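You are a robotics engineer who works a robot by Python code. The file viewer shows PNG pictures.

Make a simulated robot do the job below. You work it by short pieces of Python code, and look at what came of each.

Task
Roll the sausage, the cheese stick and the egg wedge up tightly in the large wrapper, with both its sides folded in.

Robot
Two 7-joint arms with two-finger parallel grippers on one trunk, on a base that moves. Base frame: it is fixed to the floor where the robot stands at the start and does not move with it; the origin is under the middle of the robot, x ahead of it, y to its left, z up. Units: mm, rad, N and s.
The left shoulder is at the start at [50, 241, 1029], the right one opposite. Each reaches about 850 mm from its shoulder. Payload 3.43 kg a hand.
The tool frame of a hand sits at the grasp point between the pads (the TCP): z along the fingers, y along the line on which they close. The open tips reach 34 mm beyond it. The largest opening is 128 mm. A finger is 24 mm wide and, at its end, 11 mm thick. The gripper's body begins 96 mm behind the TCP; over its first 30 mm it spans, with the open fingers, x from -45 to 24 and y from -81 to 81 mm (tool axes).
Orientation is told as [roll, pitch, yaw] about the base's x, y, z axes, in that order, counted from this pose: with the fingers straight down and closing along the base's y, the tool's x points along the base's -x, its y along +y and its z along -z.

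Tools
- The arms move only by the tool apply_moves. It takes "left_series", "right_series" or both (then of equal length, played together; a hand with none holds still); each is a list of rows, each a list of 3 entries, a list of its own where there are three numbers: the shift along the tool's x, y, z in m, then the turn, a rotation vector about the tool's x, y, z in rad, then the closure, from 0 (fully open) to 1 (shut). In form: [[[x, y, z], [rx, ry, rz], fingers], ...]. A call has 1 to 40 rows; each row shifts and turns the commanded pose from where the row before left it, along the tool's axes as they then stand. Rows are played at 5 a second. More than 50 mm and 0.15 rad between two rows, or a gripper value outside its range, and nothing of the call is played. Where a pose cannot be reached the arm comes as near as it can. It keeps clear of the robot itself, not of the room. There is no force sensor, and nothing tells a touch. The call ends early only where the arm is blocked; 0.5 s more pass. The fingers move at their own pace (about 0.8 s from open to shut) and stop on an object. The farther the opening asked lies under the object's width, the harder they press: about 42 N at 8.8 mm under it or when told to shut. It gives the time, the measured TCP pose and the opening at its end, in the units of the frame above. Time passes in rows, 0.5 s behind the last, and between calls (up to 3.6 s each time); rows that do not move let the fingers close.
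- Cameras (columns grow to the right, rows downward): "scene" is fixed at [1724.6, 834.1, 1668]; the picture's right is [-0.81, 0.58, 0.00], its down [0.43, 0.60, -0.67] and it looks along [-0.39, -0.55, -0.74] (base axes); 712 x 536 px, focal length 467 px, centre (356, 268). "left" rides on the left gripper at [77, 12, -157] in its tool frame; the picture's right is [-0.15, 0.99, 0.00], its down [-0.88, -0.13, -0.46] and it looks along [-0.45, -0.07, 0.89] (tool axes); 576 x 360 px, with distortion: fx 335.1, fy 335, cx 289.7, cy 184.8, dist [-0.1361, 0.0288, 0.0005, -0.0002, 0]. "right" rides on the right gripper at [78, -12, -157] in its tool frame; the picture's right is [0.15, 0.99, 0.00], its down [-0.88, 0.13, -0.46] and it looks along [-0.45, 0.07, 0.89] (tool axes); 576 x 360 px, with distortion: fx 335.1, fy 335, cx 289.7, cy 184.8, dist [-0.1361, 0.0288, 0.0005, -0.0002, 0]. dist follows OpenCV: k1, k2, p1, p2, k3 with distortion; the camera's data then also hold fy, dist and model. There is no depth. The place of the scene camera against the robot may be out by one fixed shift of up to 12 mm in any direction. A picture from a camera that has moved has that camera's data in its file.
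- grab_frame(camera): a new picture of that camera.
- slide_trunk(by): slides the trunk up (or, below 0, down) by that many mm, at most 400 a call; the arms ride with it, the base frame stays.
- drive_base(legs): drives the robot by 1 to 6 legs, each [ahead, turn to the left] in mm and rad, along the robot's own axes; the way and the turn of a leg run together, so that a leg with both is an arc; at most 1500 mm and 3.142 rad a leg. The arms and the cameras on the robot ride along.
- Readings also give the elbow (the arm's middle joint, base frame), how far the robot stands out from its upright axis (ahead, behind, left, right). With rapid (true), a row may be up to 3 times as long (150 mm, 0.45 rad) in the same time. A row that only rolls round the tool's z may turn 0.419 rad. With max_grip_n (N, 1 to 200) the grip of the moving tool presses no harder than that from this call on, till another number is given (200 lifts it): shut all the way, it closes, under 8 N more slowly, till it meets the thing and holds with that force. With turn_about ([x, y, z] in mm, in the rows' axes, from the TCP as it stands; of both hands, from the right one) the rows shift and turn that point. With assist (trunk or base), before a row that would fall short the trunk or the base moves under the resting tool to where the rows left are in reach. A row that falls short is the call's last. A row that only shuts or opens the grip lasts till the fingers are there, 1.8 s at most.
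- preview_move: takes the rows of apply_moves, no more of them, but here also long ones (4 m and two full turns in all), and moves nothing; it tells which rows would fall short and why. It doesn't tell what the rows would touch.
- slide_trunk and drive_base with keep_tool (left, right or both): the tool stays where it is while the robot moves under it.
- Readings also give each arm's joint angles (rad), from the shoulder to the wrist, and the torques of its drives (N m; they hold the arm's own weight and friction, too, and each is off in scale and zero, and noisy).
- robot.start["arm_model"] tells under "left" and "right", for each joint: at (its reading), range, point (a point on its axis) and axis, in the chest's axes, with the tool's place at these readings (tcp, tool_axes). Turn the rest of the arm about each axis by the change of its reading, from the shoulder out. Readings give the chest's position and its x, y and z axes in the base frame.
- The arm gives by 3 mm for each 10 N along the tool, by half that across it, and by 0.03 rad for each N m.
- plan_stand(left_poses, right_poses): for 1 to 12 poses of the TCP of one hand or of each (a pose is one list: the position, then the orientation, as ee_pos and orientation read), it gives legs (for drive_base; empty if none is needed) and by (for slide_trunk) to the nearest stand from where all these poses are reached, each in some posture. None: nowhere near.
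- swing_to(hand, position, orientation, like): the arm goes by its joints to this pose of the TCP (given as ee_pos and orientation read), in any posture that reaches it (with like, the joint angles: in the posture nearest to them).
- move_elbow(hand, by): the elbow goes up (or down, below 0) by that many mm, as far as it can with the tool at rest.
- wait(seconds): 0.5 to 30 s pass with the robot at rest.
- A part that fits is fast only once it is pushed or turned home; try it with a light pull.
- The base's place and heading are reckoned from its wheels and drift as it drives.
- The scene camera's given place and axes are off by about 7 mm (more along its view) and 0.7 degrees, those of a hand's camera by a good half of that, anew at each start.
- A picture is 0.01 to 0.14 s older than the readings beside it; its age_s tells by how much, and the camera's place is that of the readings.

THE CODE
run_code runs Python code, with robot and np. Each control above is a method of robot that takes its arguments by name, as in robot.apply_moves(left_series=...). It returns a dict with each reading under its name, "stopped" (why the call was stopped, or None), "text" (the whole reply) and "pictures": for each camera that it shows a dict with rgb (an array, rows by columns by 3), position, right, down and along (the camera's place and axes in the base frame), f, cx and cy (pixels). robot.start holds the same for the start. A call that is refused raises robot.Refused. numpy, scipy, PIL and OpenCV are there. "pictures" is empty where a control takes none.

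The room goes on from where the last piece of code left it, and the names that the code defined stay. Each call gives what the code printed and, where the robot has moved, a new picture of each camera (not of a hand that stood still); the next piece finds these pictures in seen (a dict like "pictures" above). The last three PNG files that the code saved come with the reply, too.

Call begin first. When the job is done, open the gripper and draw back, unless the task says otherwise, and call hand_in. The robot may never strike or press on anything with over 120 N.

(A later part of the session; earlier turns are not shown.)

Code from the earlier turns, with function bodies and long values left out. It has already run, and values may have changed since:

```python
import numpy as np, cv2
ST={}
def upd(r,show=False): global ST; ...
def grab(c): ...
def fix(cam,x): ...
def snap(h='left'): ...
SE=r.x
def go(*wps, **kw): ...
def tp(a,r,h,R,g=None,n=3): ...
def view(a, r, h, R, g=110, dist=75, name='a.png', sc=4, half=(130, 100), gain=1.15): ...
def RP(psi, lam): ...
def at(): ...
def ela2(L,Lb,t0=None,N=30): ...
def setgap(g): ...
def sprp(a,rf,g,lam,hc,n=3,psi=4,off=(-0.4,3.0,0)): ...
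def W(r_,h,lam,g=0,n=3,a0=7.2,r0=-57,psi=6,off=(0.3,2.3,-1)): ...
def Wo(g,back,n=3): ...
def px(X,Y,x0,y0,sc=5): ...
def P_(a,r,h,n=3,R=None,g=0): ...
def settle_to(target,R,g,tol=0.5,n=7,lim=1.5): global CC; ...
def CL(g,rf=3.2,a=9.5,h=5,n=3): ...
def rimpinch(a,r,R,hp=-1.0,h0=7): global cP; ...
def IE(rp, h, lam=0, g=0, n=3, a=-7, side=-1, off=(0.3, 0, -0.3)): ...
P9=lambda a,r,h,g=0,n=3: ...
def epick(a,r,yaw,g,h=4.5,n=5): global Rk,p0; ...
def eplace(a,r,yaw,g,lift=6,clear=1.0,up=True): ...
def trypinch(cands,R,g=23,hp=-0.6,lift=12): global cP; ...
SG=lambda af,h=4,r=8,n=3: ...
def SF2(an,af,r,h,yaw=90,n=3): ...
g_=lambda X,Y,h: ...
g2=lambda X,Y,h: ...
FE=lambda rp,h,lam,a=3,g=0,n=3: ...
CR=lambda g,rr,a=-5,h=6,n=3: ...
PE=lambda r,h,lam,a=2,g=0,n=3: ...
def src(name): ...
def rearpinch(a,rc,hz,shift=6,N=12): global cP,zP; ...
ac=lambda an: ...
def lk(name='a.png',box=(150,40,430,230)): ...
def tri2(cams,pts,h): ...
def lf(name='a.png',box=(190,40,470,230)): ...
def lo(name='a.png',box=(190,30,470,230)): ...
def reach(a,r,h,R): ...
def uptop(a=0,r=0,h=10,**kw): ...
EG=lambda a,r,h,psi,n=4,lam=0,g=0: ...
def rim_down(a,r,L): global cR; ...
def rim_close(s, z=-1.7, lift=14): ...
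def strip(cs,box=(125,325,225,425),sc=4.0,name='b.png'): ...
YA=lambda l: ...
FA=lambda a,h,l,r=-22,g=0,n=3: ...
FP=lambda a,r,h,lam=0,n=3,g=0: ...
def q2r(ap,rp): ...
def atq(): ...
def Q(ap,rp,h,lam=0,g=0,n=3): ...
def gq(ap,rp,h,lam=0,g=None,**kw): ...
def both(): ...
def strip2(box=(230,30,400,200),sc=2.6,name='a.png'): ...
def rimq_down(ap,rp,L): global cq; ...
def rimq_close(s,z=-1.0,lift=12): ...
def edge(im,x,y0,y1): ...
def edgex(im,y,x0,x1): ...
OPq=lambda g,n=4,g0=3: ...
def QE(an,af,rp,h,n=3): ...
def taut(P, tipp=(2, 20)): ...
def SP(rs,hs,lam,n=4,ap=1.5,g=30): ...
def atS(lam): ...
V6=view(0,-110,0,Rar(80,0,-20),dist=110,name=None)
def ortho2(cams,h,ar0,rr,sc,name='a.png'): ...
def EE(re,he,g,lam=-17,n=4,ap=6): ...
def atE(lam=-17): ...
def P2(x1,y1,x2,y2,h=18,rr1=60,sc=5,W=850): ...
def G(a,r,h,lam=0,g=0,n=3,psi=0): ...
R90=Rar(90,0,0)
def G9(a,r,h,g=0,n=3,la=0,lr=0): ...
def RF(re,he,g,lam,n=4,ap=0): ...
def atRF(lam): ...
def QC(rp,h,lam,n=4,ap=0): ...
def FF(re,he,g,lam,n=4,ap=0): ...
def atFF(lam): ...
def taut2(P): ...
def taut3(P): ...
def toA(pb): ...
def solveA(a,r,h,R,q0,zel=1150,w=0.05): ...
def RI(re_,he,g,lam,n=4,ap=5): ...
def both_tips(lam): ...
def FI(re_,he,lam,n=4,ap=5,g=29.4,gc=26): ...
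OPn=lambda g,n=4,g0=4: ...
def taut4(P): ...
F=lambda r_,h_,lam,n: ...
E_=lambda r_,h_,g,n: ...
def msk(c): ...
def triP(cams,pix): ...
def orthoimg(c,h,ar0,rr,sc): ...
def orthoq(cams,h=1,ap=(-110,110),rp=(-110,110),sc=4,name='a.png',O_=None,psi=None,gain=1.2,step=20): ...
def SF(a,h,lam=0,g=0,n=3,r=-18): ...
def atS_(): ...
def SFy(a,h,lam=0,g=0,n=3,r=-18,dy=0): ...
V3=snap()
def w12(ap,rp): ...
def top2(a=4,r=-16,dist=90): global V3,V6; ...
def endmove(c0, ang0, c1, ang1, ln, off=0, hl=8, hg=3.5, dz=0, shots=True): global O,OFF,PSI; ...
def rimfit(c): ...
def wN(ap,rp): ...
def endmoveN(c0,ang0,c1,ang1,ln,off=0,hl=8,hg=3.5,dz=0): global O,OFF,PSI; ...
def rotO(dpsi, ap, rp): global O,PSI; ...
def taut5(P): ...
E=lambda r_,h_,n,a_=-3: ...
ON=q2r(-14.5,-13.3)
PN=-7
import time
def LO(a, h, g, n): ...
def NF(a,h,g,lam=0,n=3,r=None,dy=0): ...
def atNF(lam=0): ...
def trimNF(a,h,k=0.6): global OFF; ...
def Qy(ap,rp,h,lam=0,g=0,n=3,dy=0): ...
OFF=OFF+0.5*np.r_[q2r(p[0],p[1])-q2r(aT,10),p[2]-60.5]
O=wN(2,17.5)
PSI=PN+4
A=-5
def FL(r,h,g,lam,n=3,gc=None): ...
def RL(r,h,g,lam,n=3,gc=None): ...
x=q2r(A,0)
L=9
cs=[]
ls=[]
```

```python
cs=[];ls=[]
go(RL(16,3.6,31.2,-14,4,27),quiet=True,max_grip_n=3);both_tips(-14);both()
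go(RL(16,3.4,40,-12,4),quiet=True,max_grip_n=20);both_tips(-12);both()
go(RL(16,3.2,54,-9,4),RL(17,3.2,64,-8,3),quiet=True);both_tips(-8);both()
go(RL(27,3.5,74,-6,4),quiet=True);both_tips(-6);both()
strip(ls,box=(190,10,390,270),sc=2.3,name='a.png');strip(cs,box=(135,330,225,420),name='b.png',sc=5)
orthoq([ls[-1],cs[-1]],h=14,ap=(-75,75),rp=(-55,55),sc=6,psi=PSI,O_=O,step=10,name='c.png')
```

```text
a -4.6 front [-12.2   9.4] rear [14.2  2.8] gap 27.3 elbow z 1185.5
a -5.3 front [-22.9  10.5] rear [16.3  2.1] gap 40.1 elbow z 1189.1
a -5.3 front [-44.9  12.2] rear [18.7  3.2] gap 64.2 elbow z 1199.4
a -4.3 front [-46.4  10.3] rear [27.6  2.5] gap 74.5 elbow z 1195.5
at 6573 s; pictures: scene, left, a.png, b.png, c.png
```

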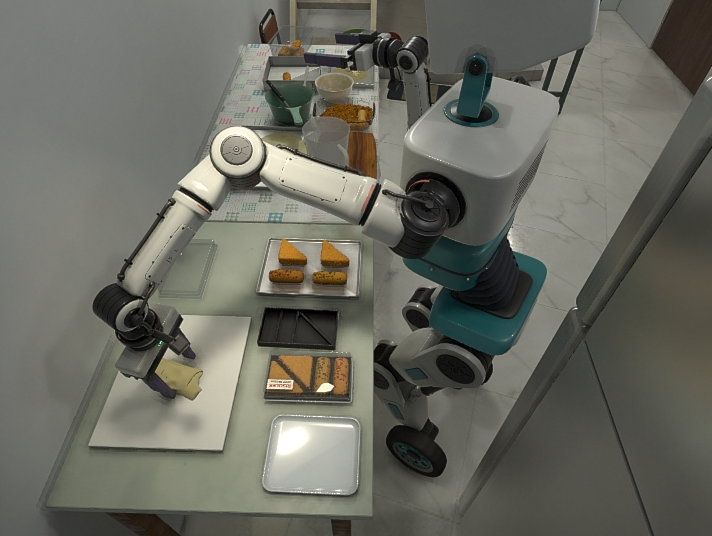

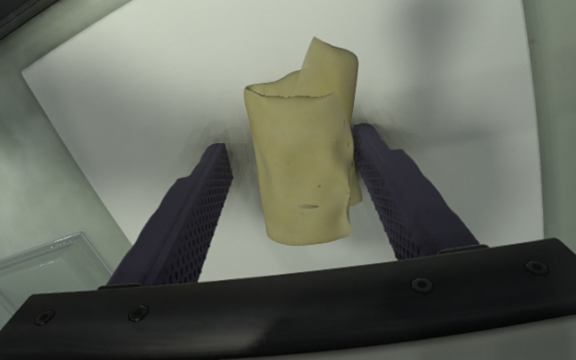

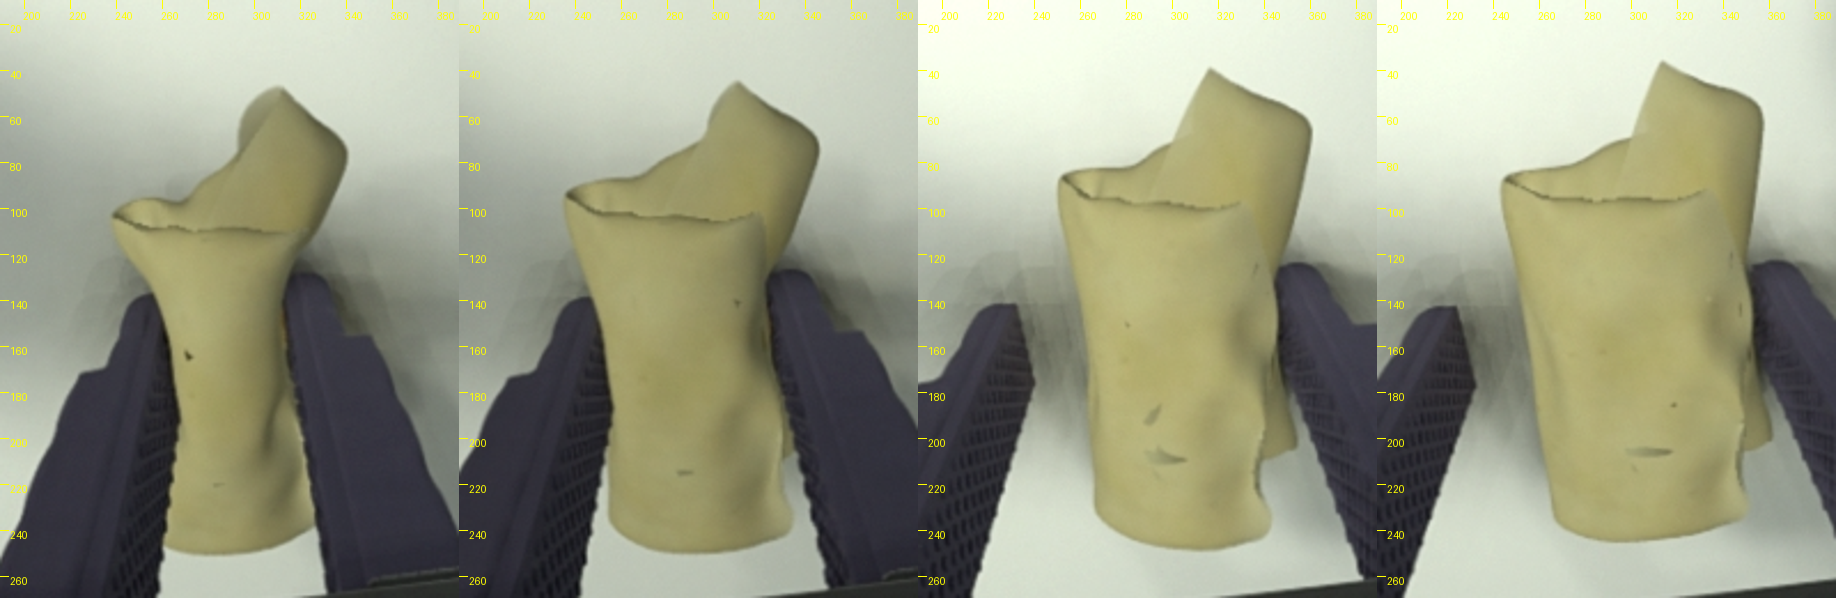

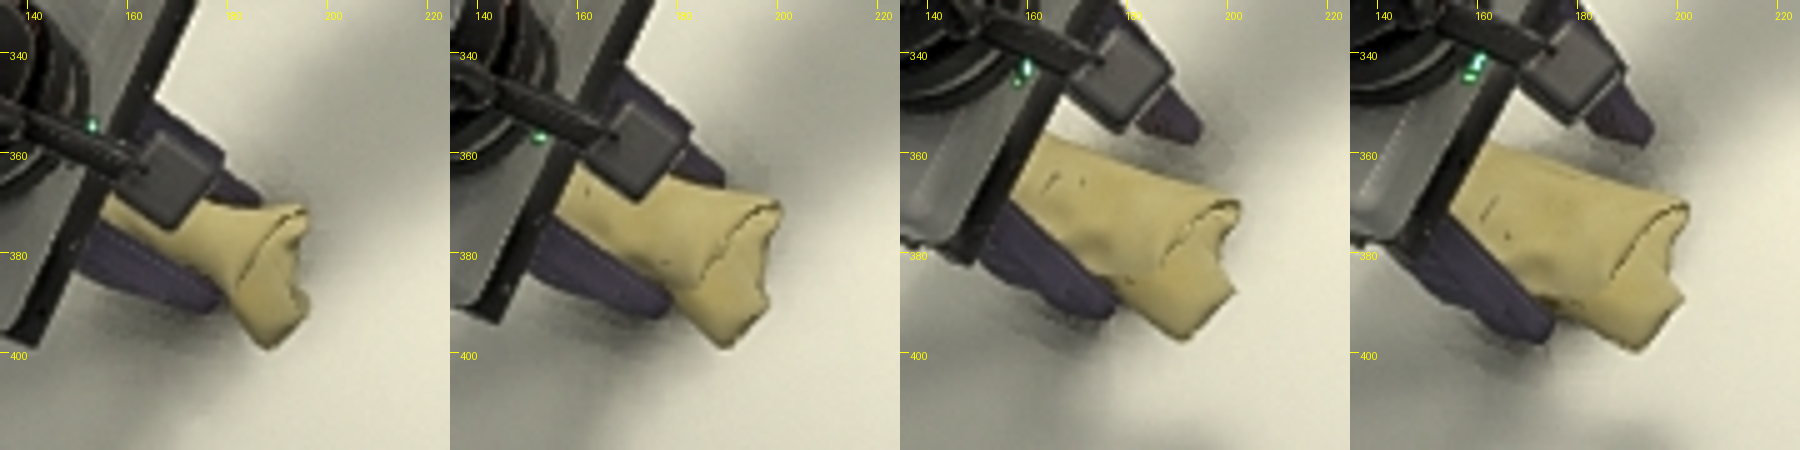

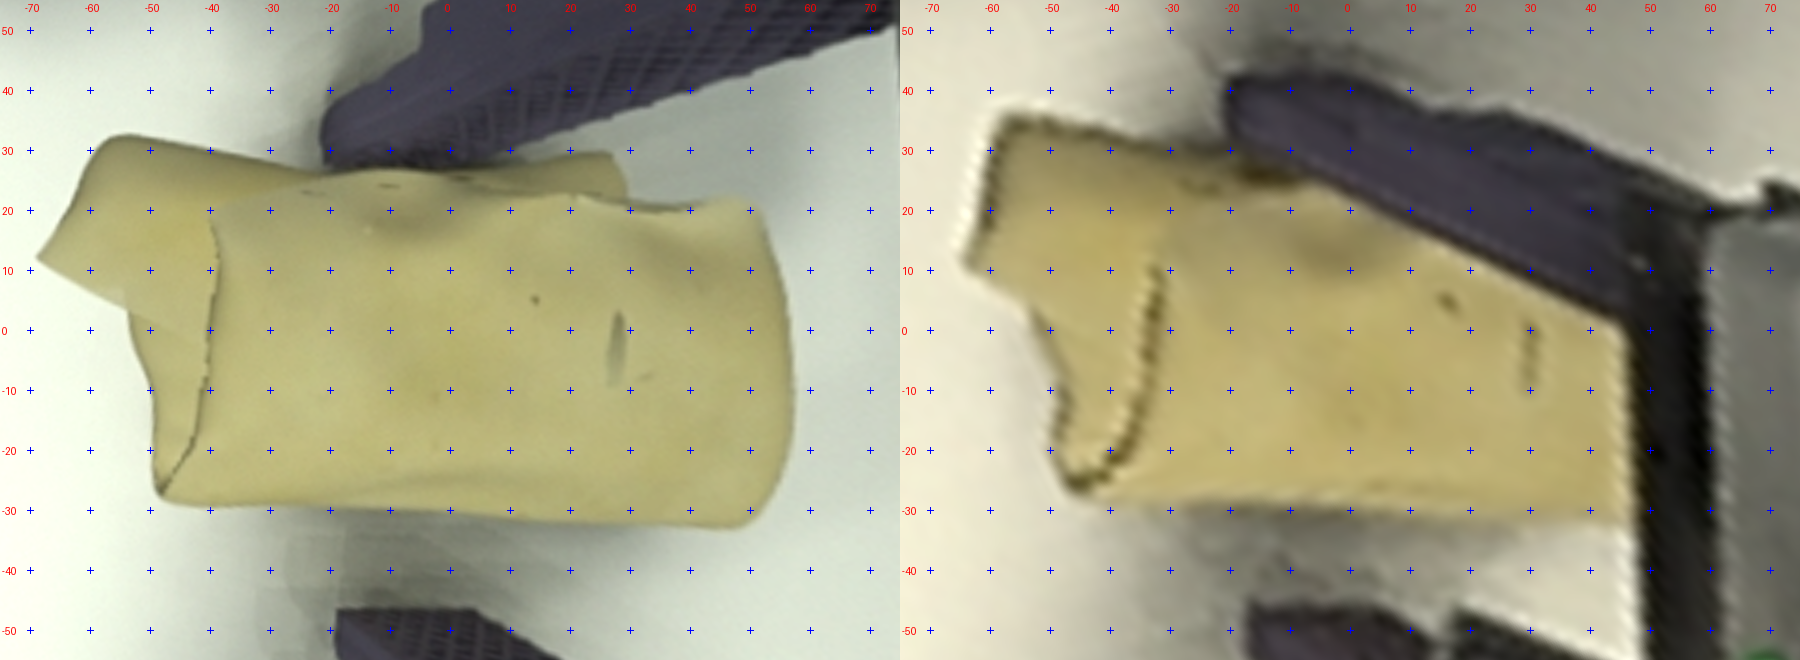

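```python
go(RL(40,4,88,-5,4),Q(A,-3,60,0,90,5),quiet=True,max_grip_n=200)
print(src('view'))
Ve=view(*wN(0,17),12,RP(PN+4,0),g=127,dist=60,name=None);upd(robot.wait(seconds=0.5));Ve=snap()
top2(-6,0);orthoq([V3,V6,fix(grab('scene'),SE)],h=14,ap=(-75,75),rp=(-35,85),sc=4,psi=PN,O_=ON,step=10)
strip([Ve,V3,V6],box=(200,60,400,260),sc=3,name='b.png');print(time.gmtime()[3:5])
```

```text
('code106', "def view(a,r,h,R,g=110,dist=75,name='a.png',sc=4,half=(130,100),gain=1.15):\n    # put the point (a,r,h) near the picture centre; fingertips 'dist' short of it along the tool z\n    P=ar(a,r,793.2+h);z=B2T(R[:,2]);x=B2T(R[:,0])\n    T=P-z*(dist+34)+x*(0.35*dist)\n    go((T,R,g,3),quiet=True,step=30)\n    c=snap();u,v=proj(c,[T2B(P)])[0];u=int(u);v=int(v)\n    box=(max(0,u-half[0]),max(0,v-half[1]),min(576,u+half[0]),min(360,v+half[1]))\n    crop(c,box,sc,name=name,gain=gain,grid=20);return c\n")
(12, 38)
at 6584 s; pictures: scene, left, a.png, b.png
```

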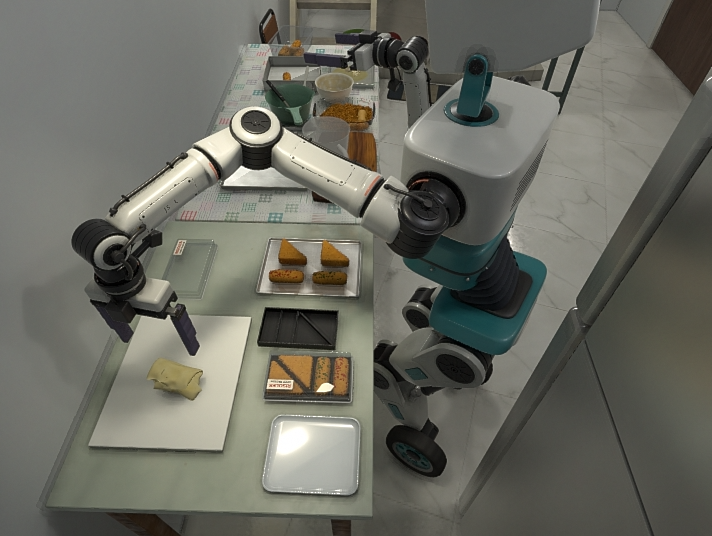

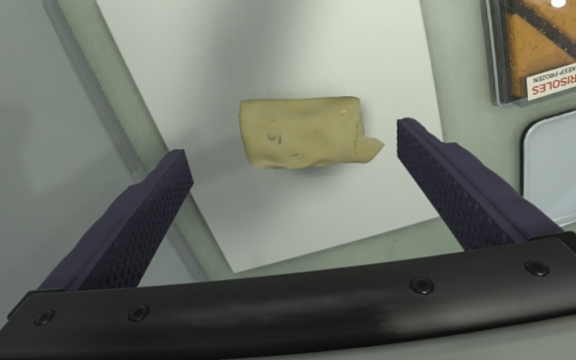

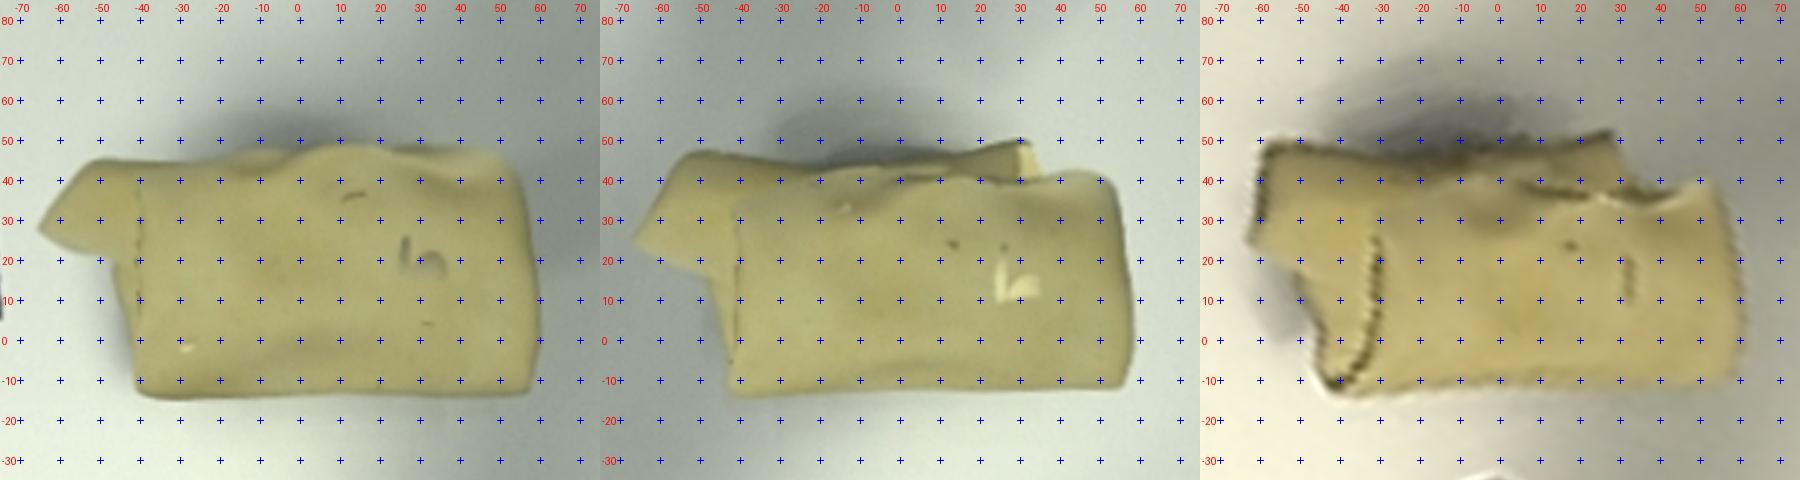

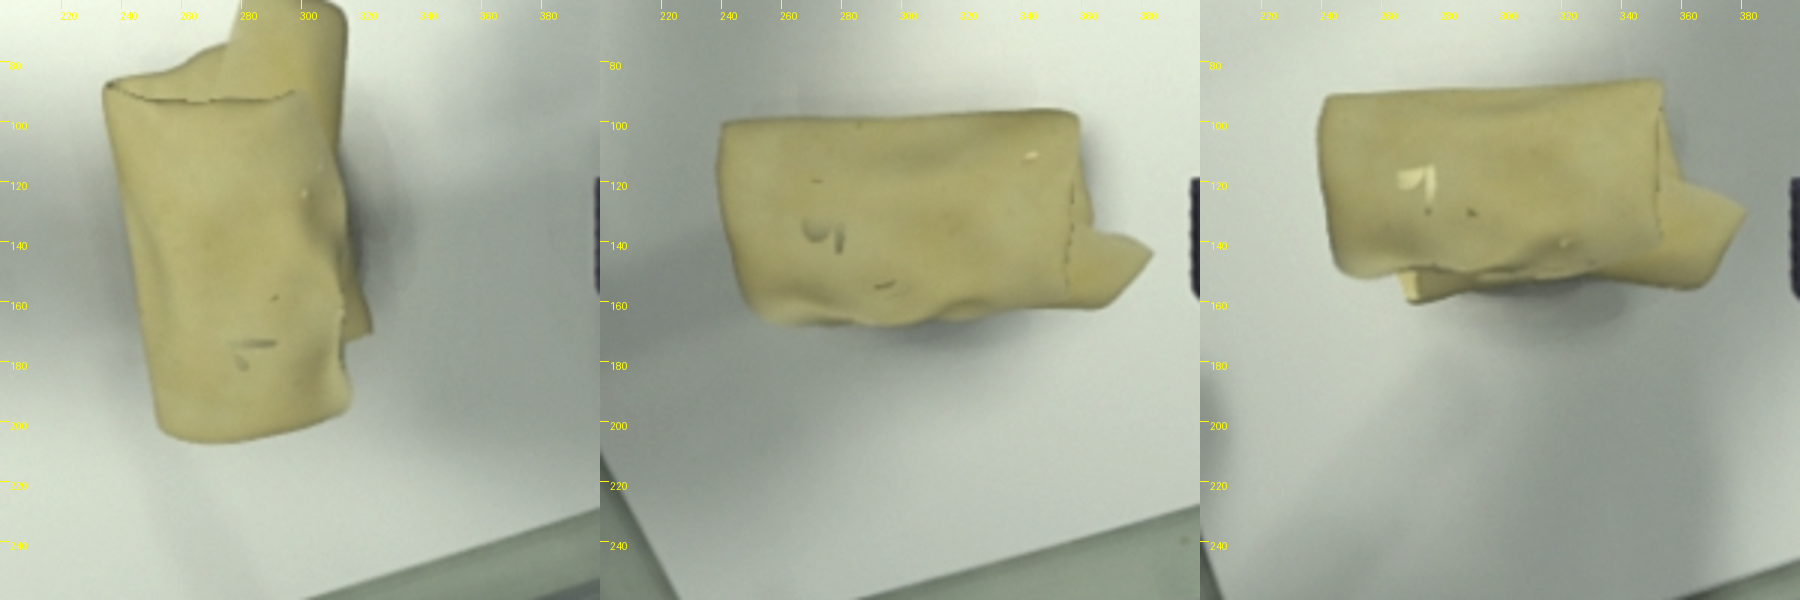

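```python
O=ON.copy();PSI=PN;A=16;L=-35
x=q2r(A,45)
go(tp(x[0],x[1],90,R90,24,4),quiet=True,max_grip_n=200,astep=0.14)
go(RL(62,50,22,L,9),quiet=True,astep=0.14);setgap(22);print(ST['left_elbow'])
def trimR(r,h,lam,k=0.6):
    global OFF
    l=np.radians(lam);p=atq();g=ST['left_finger_gap'];t=p[1:]+g/2*np.array([np.cos(l),np.sin(l)])
    OFF=OFF+k*np.r_[q2r(p[0],t[0])-q2r(A,r),t[1]-h];print('rear tip',p[0],np.round(t,1),g)
go(RL(60,34,22,L,3),quiet=True);trimR(60,34,L)
go(RL(54,25,22,L,3),quiet=True);trimR(54,25,L)
cs=[];ls=[]
go(RL(47,23,22,L,3),quiet=True);trimR(47,23,L,0.4);both()
go(RL(41,23,22,L,3),quiet=True);both_tips(L);both()
strip(ls,box=(190,10,390,270),sc=3.4,name='a.png');strip(cs,box=(135,330,225,420),name='b.png',sc=8)
```

```text
!! ['left hand out of reach, approached as far as the arm can: row 12 (row 12: the arm is stretched; short by 3.0 mm and 0.087 rad)'] None
gap set 22.1
[1612.7, 377.3, 1094.9]
rear tip 10.2 [49.1 30. ] 22.1
rear tip 13.3 [49.9 23.4] 22.1
rear tip 14.7 [44.5 21.8] 22.1
a 15.3 front [21.9 36.2] rear [40.1 23.6] gap 22.1 elbow z 1111.2
at 6592 s; pictures: scene, left, a.png, b.png
```

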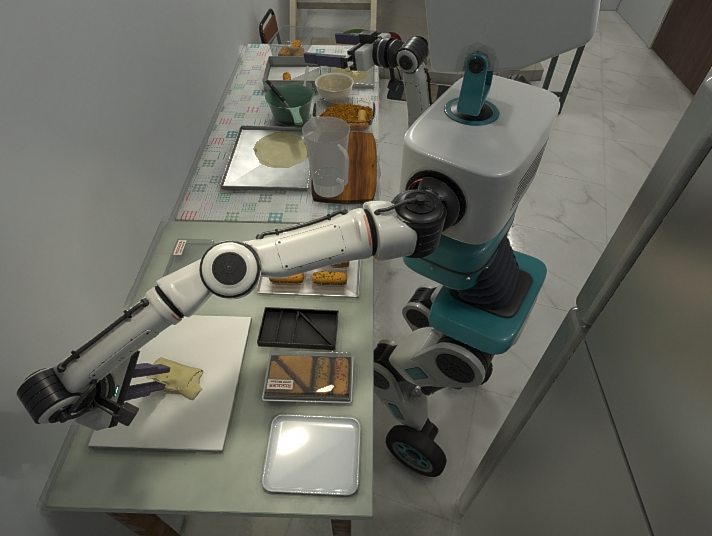

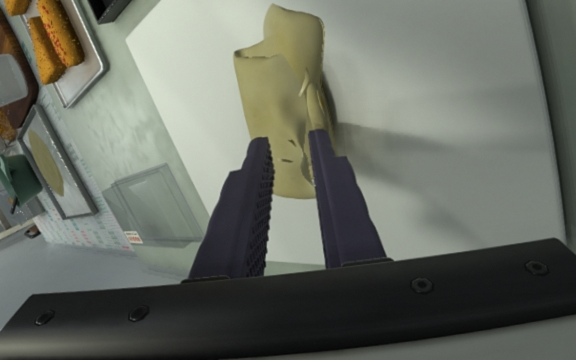

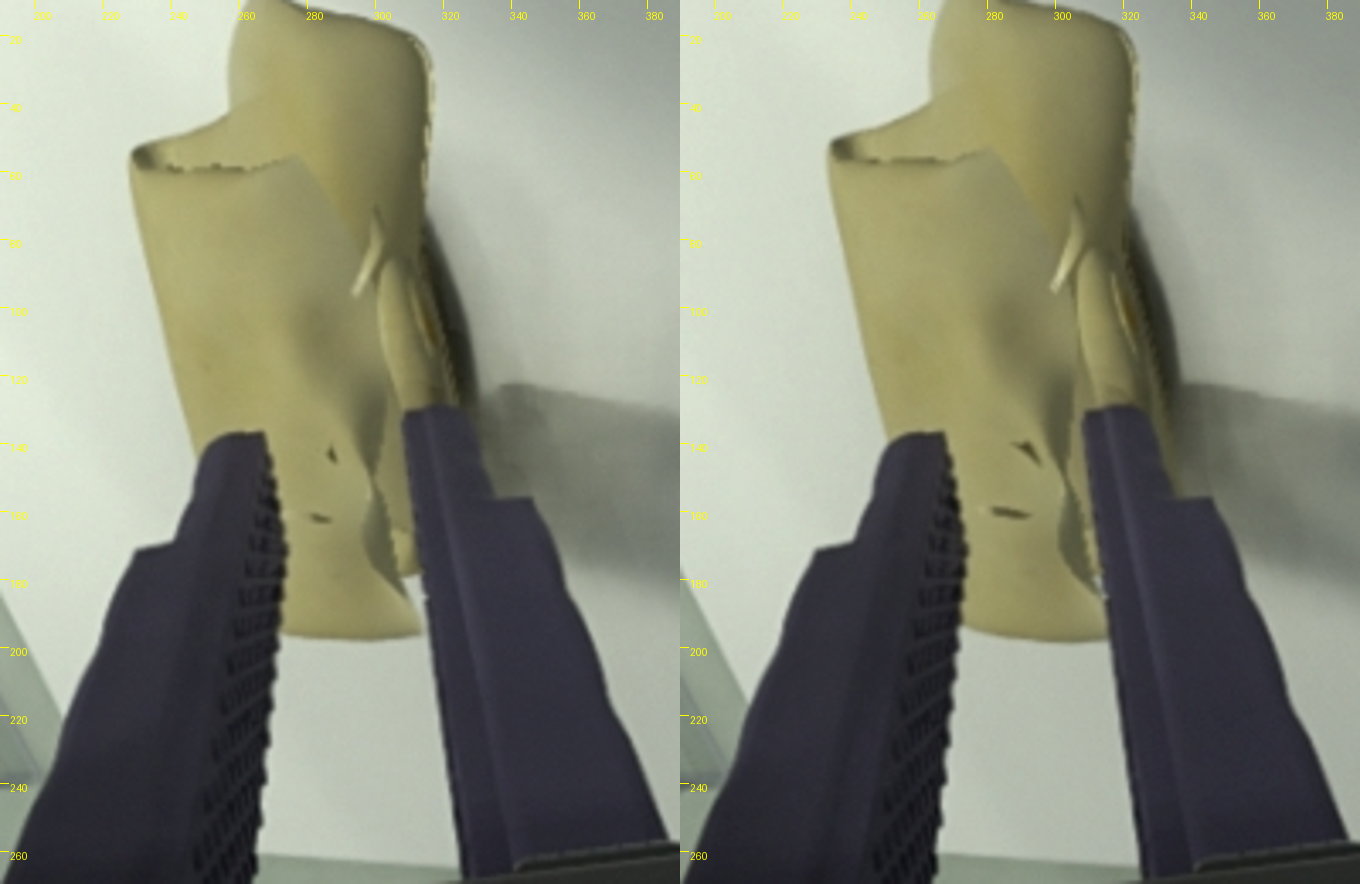

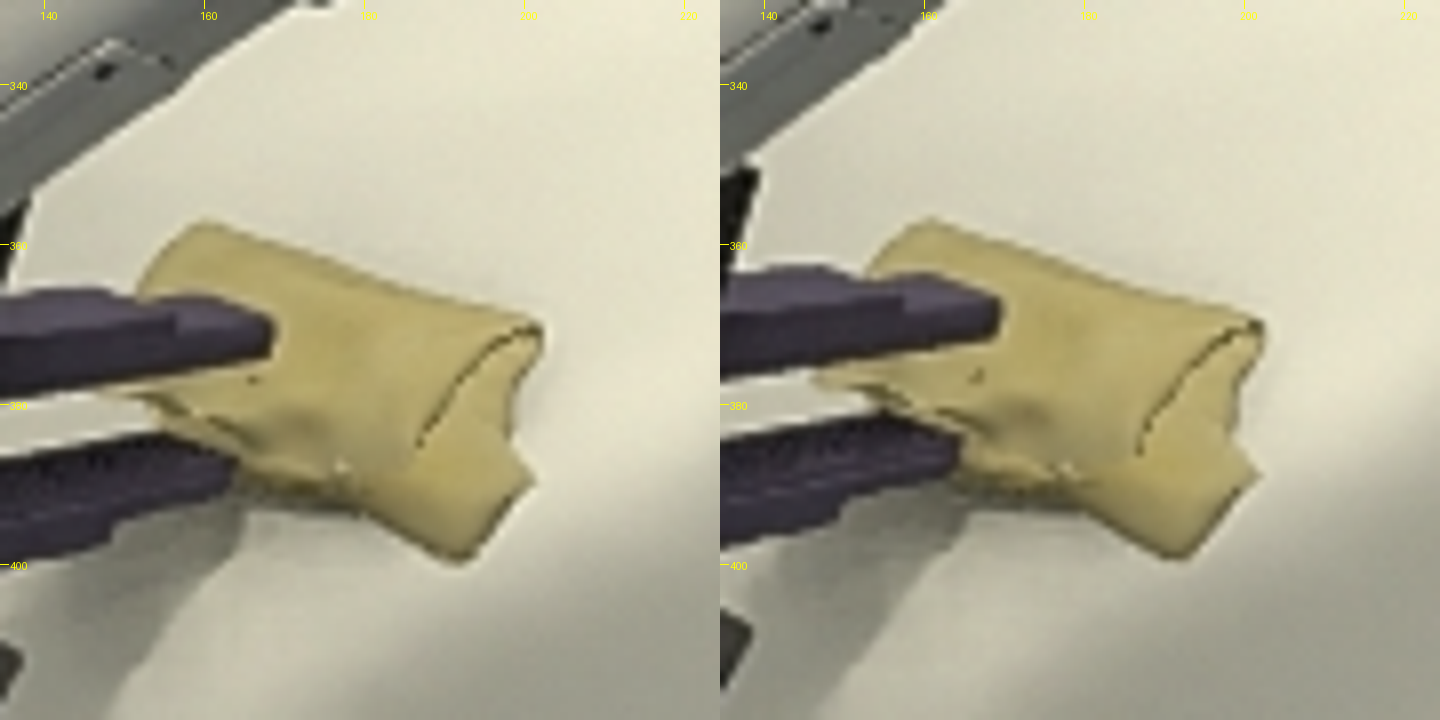

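```python
cs=[];ls=[];print(OFF)
go(RL(35,25.5,22,L,4),quiet=True);both_tips(L);both()
go(RL(35,25.5,9,L,4),RL(35,25.5,5,L,3),quiet=True,max_grip_n=15);both_tips(L);both()
go(RL(35,25.5,0,L,3),RL(35,25.5,0,L,3),quiet=True,max_grip_n=15);both_tips(L);both()
strip(ls,box=(190,10,390,240),sc=3,name='a.png');strip(cs,box=(135,330,225,420),name='b.png',sc=6.5)
```

```text
[ 1.51  0.02 -0.79]
a 15.2 front [15.7 38.2] rear [33.9 25.6] gap 22.1 elbow z 1116.8
a 16.6 front [27.9 31.2] rear [36.9 24.8] gap 11.0 elbow z 1111.2
a 15.6 front [33.2 25.5] rear [34.4 24.7] gap 1.4 elbow z 1103.7
at 6599 s; pictures: scene, left, a.png, b.png
```

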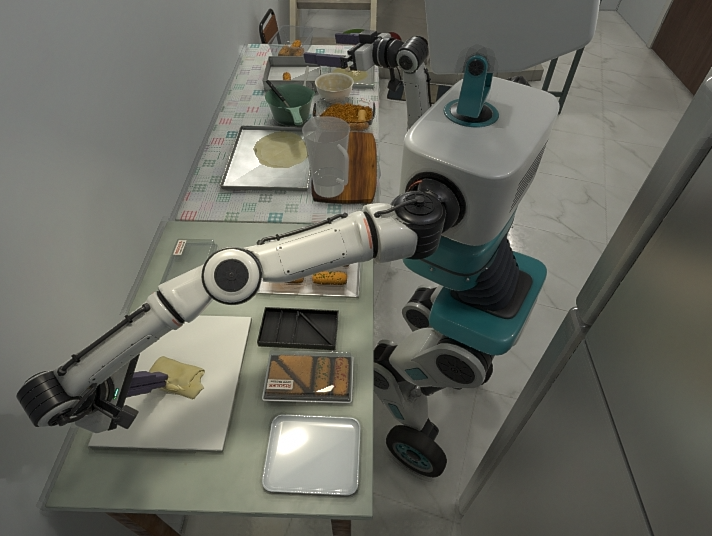

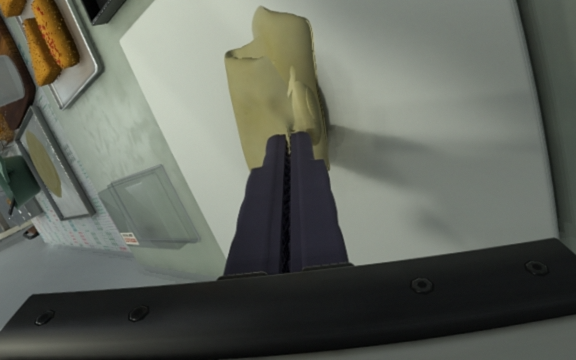

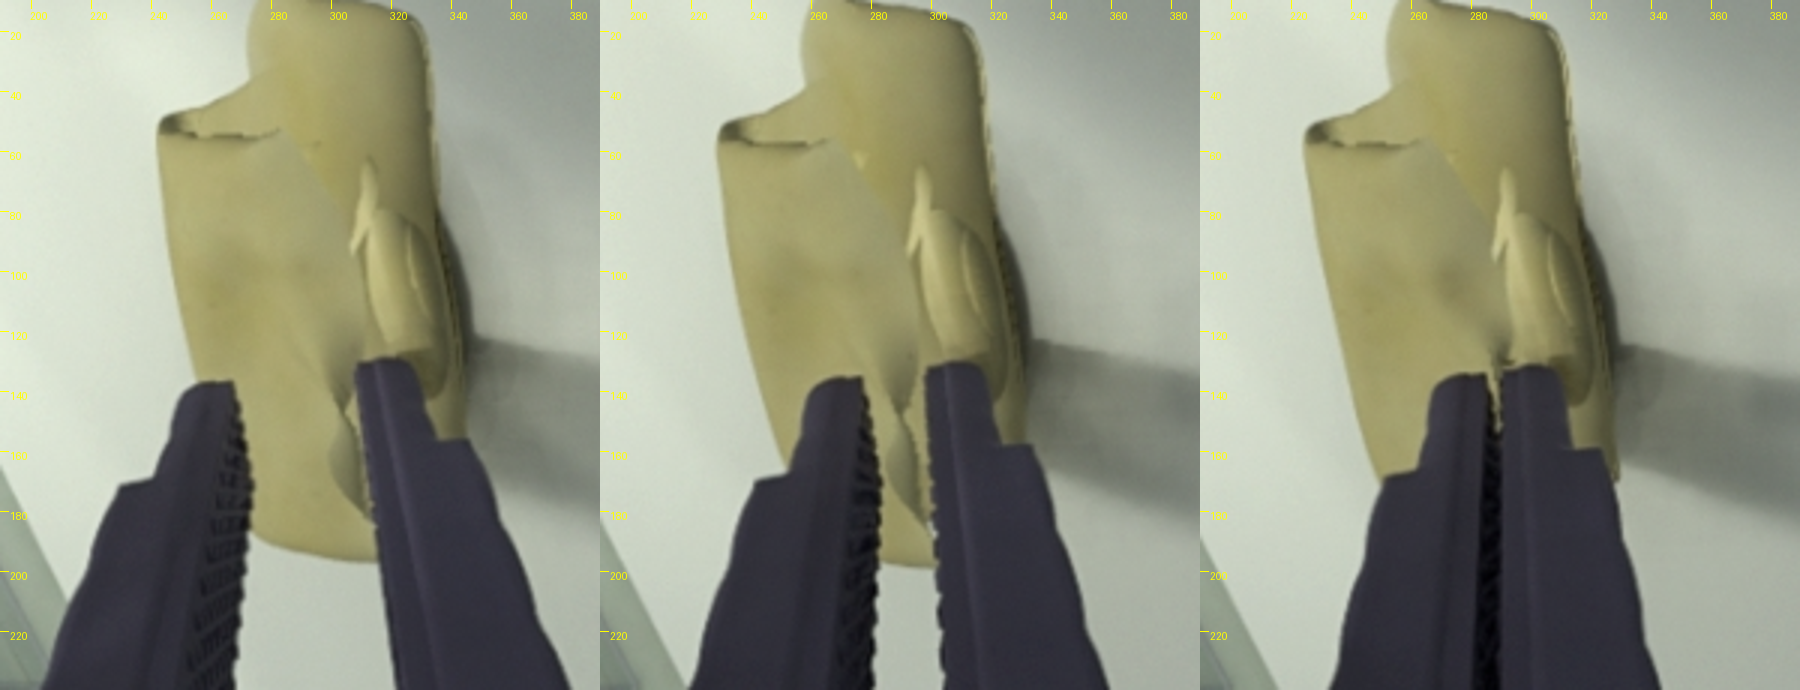

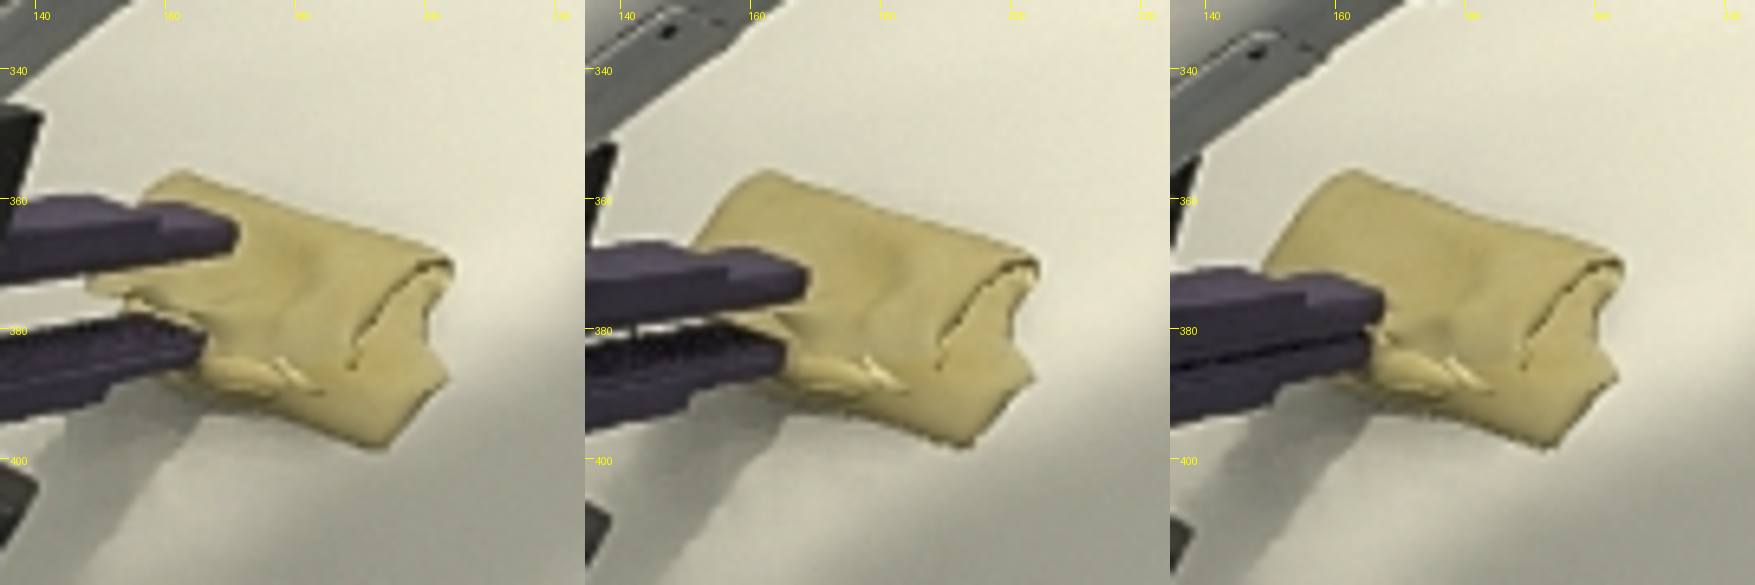

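```python
cs=[];ls=[]
go(Q(16,33,34,-30,0,3),Q(16,26,48,-24,0,3),Q(16,14,60,-16,0,3),quiet=True,max_grip_n=15);print(atq(),ST['left_finger_gap']);both()
go(Q(16,-3,66,-10,0,3),Q(16,-22,64,-4,0,3),quiet=True);print(atq(),ST['left_finger_gap']);both()
go(Q(16,-40,55,0,0,3),Q(16,-55,41,3,0,3),quiet=True);print(atq(),ST['left_finger_gap']);both()
strip(ls,box=(230,10,480,260),sc=2.4,name='a.png');strip(cs,box=(135,320,225,410),name='b.png',sc=6.5)
orthoq([ls[-1],cs[-1]],h=14,ap=(-75,75),rp=(-45,75),sc=6,psi=PN,O_=ON,step=10,name='c.png')
```

```text
[16.6 12.2 62.3] 1.4
[ 15.4 -23.2  65.4] 1.4
[ 15.9 -55.5  41.1] 1.1
at 6604 s; pictures: scene, left, a.png, b.png, c.png
```

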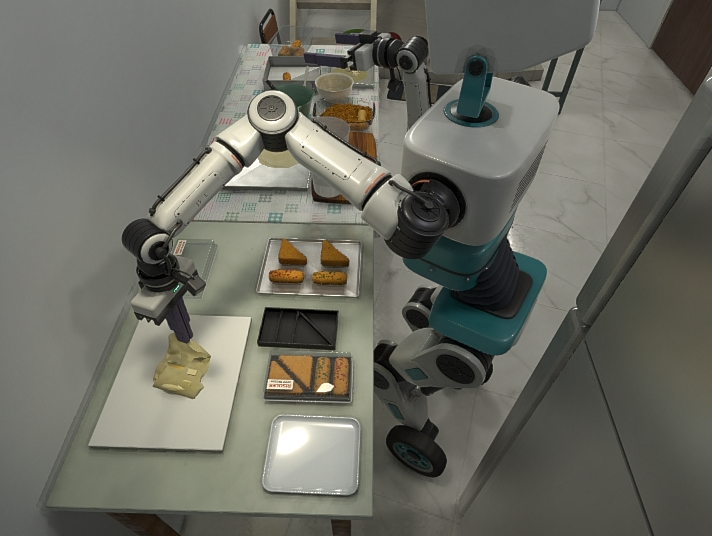

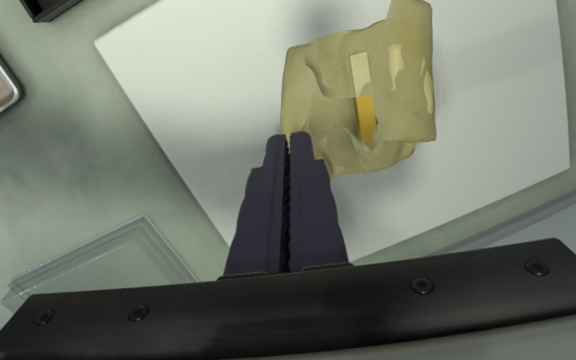

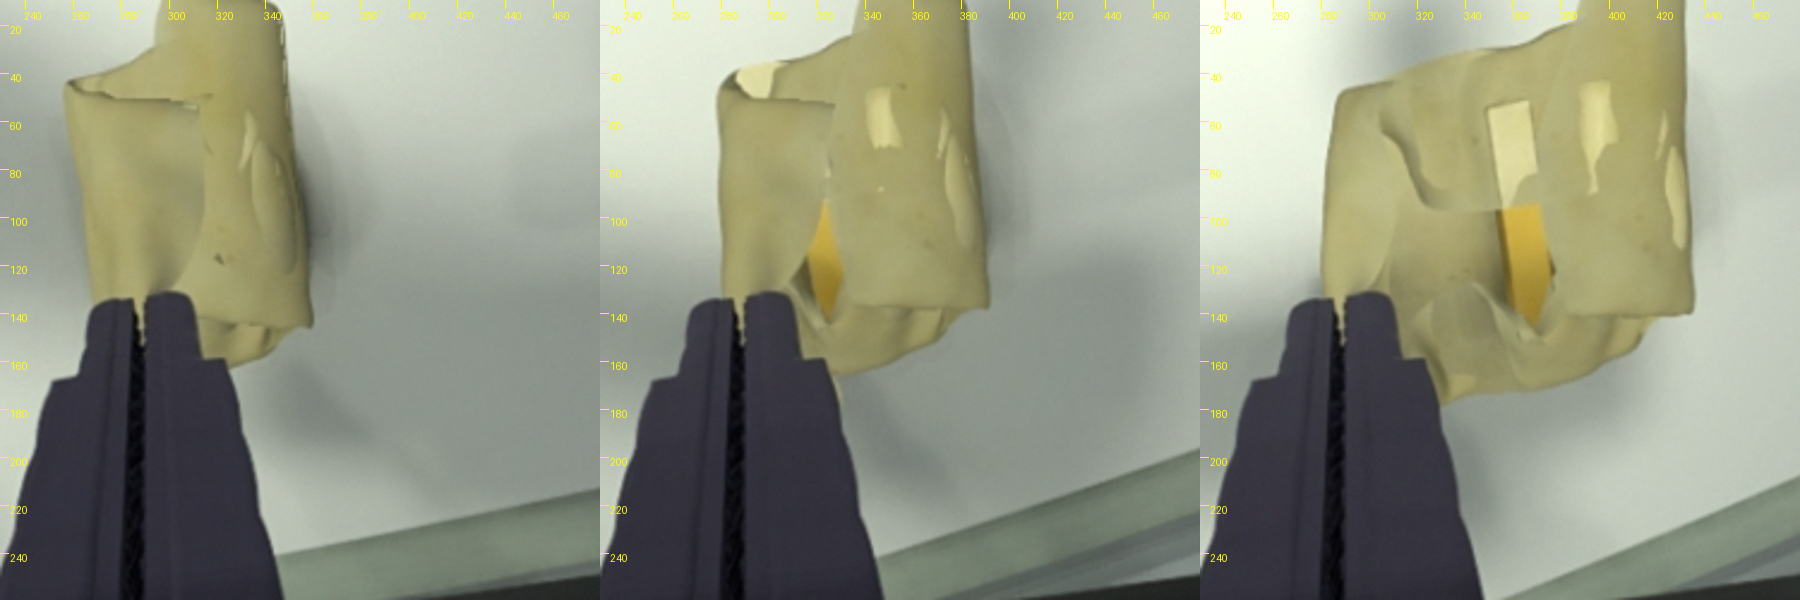

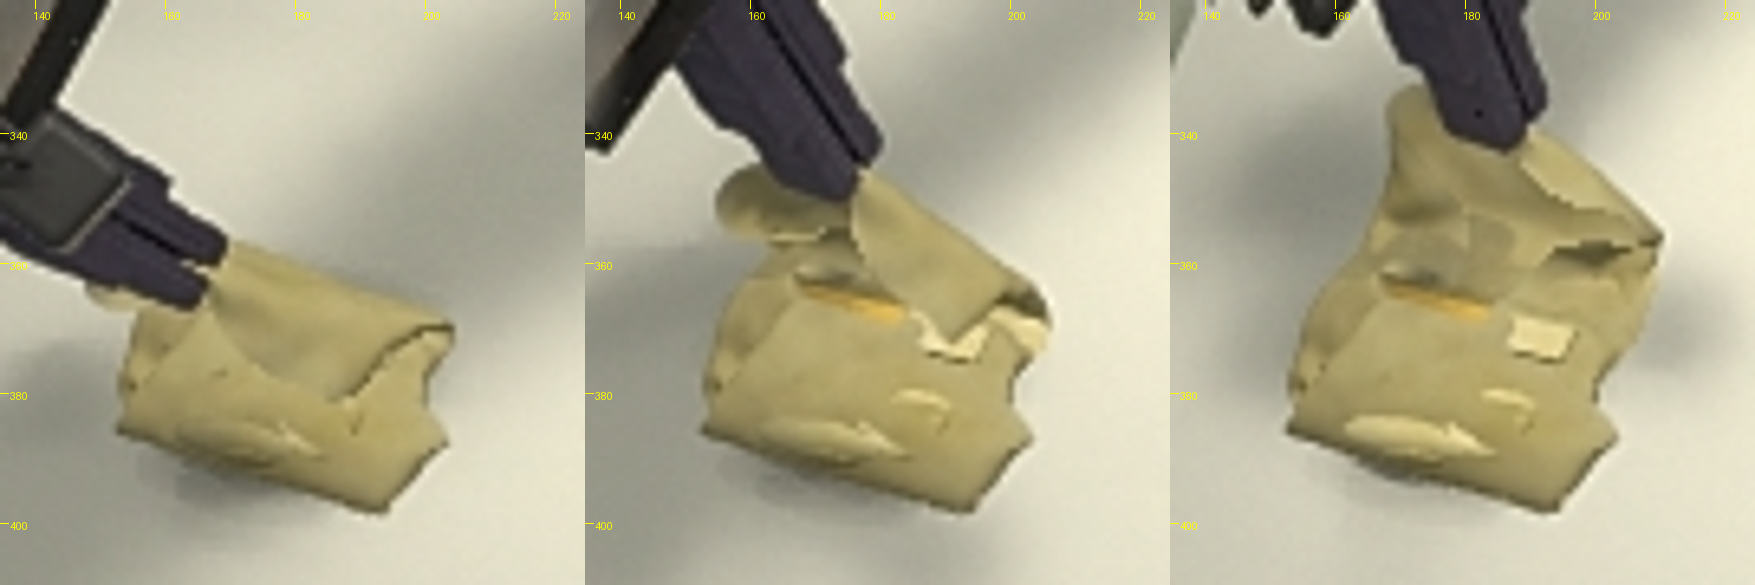

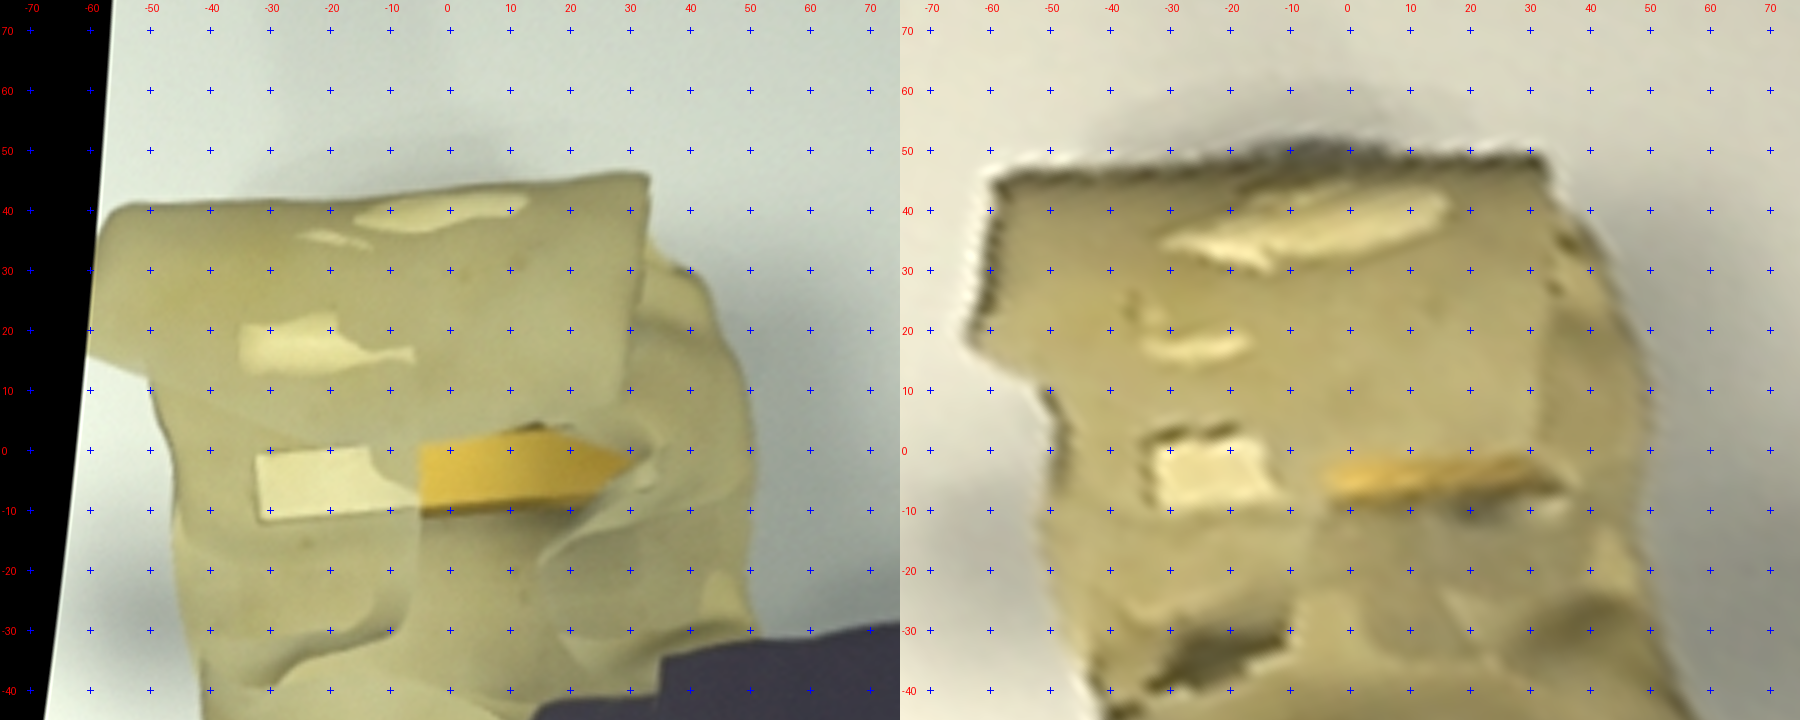

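```python
O=wN(16,-55.5);PSI=PN+8
cs=[];ls=[]
go(Qy(0,6,54,0,0,3,-6),Qy(0,16,66,-3,0,3,-4),quiet=True,max_grip_n=15);print(atq(),ST['left_finger_gap']);both()
go(Qy(0,30,78,-5,0,4,-2),quiet=True);print(atq(),ST['left_finger_gap']);both()
go(Qy(0,44,86,-7,0,4,0),quiet=True);print(atq(),ST['left_finger_gap']);both()
strip(ls,box=(230,0,450,220),sc=2.7,name='a.png');strip(cs,box=(135,320,225,410),name='b.png',sc=6.5)
orthoq(ls,h=14,ap=(-70,60),rp=(-30,70),sc=4.6,psi=PN,O_=ON,step=10,name='c.png')
```

```text
[ 0.  15.3 67.2] 1.6
[-0.6 29.9 78.6] 1.0
[-0.3 43.3 86.8] 1.0
at 6608 s; pictures: scene, left, a.png, b.png, c.png
```

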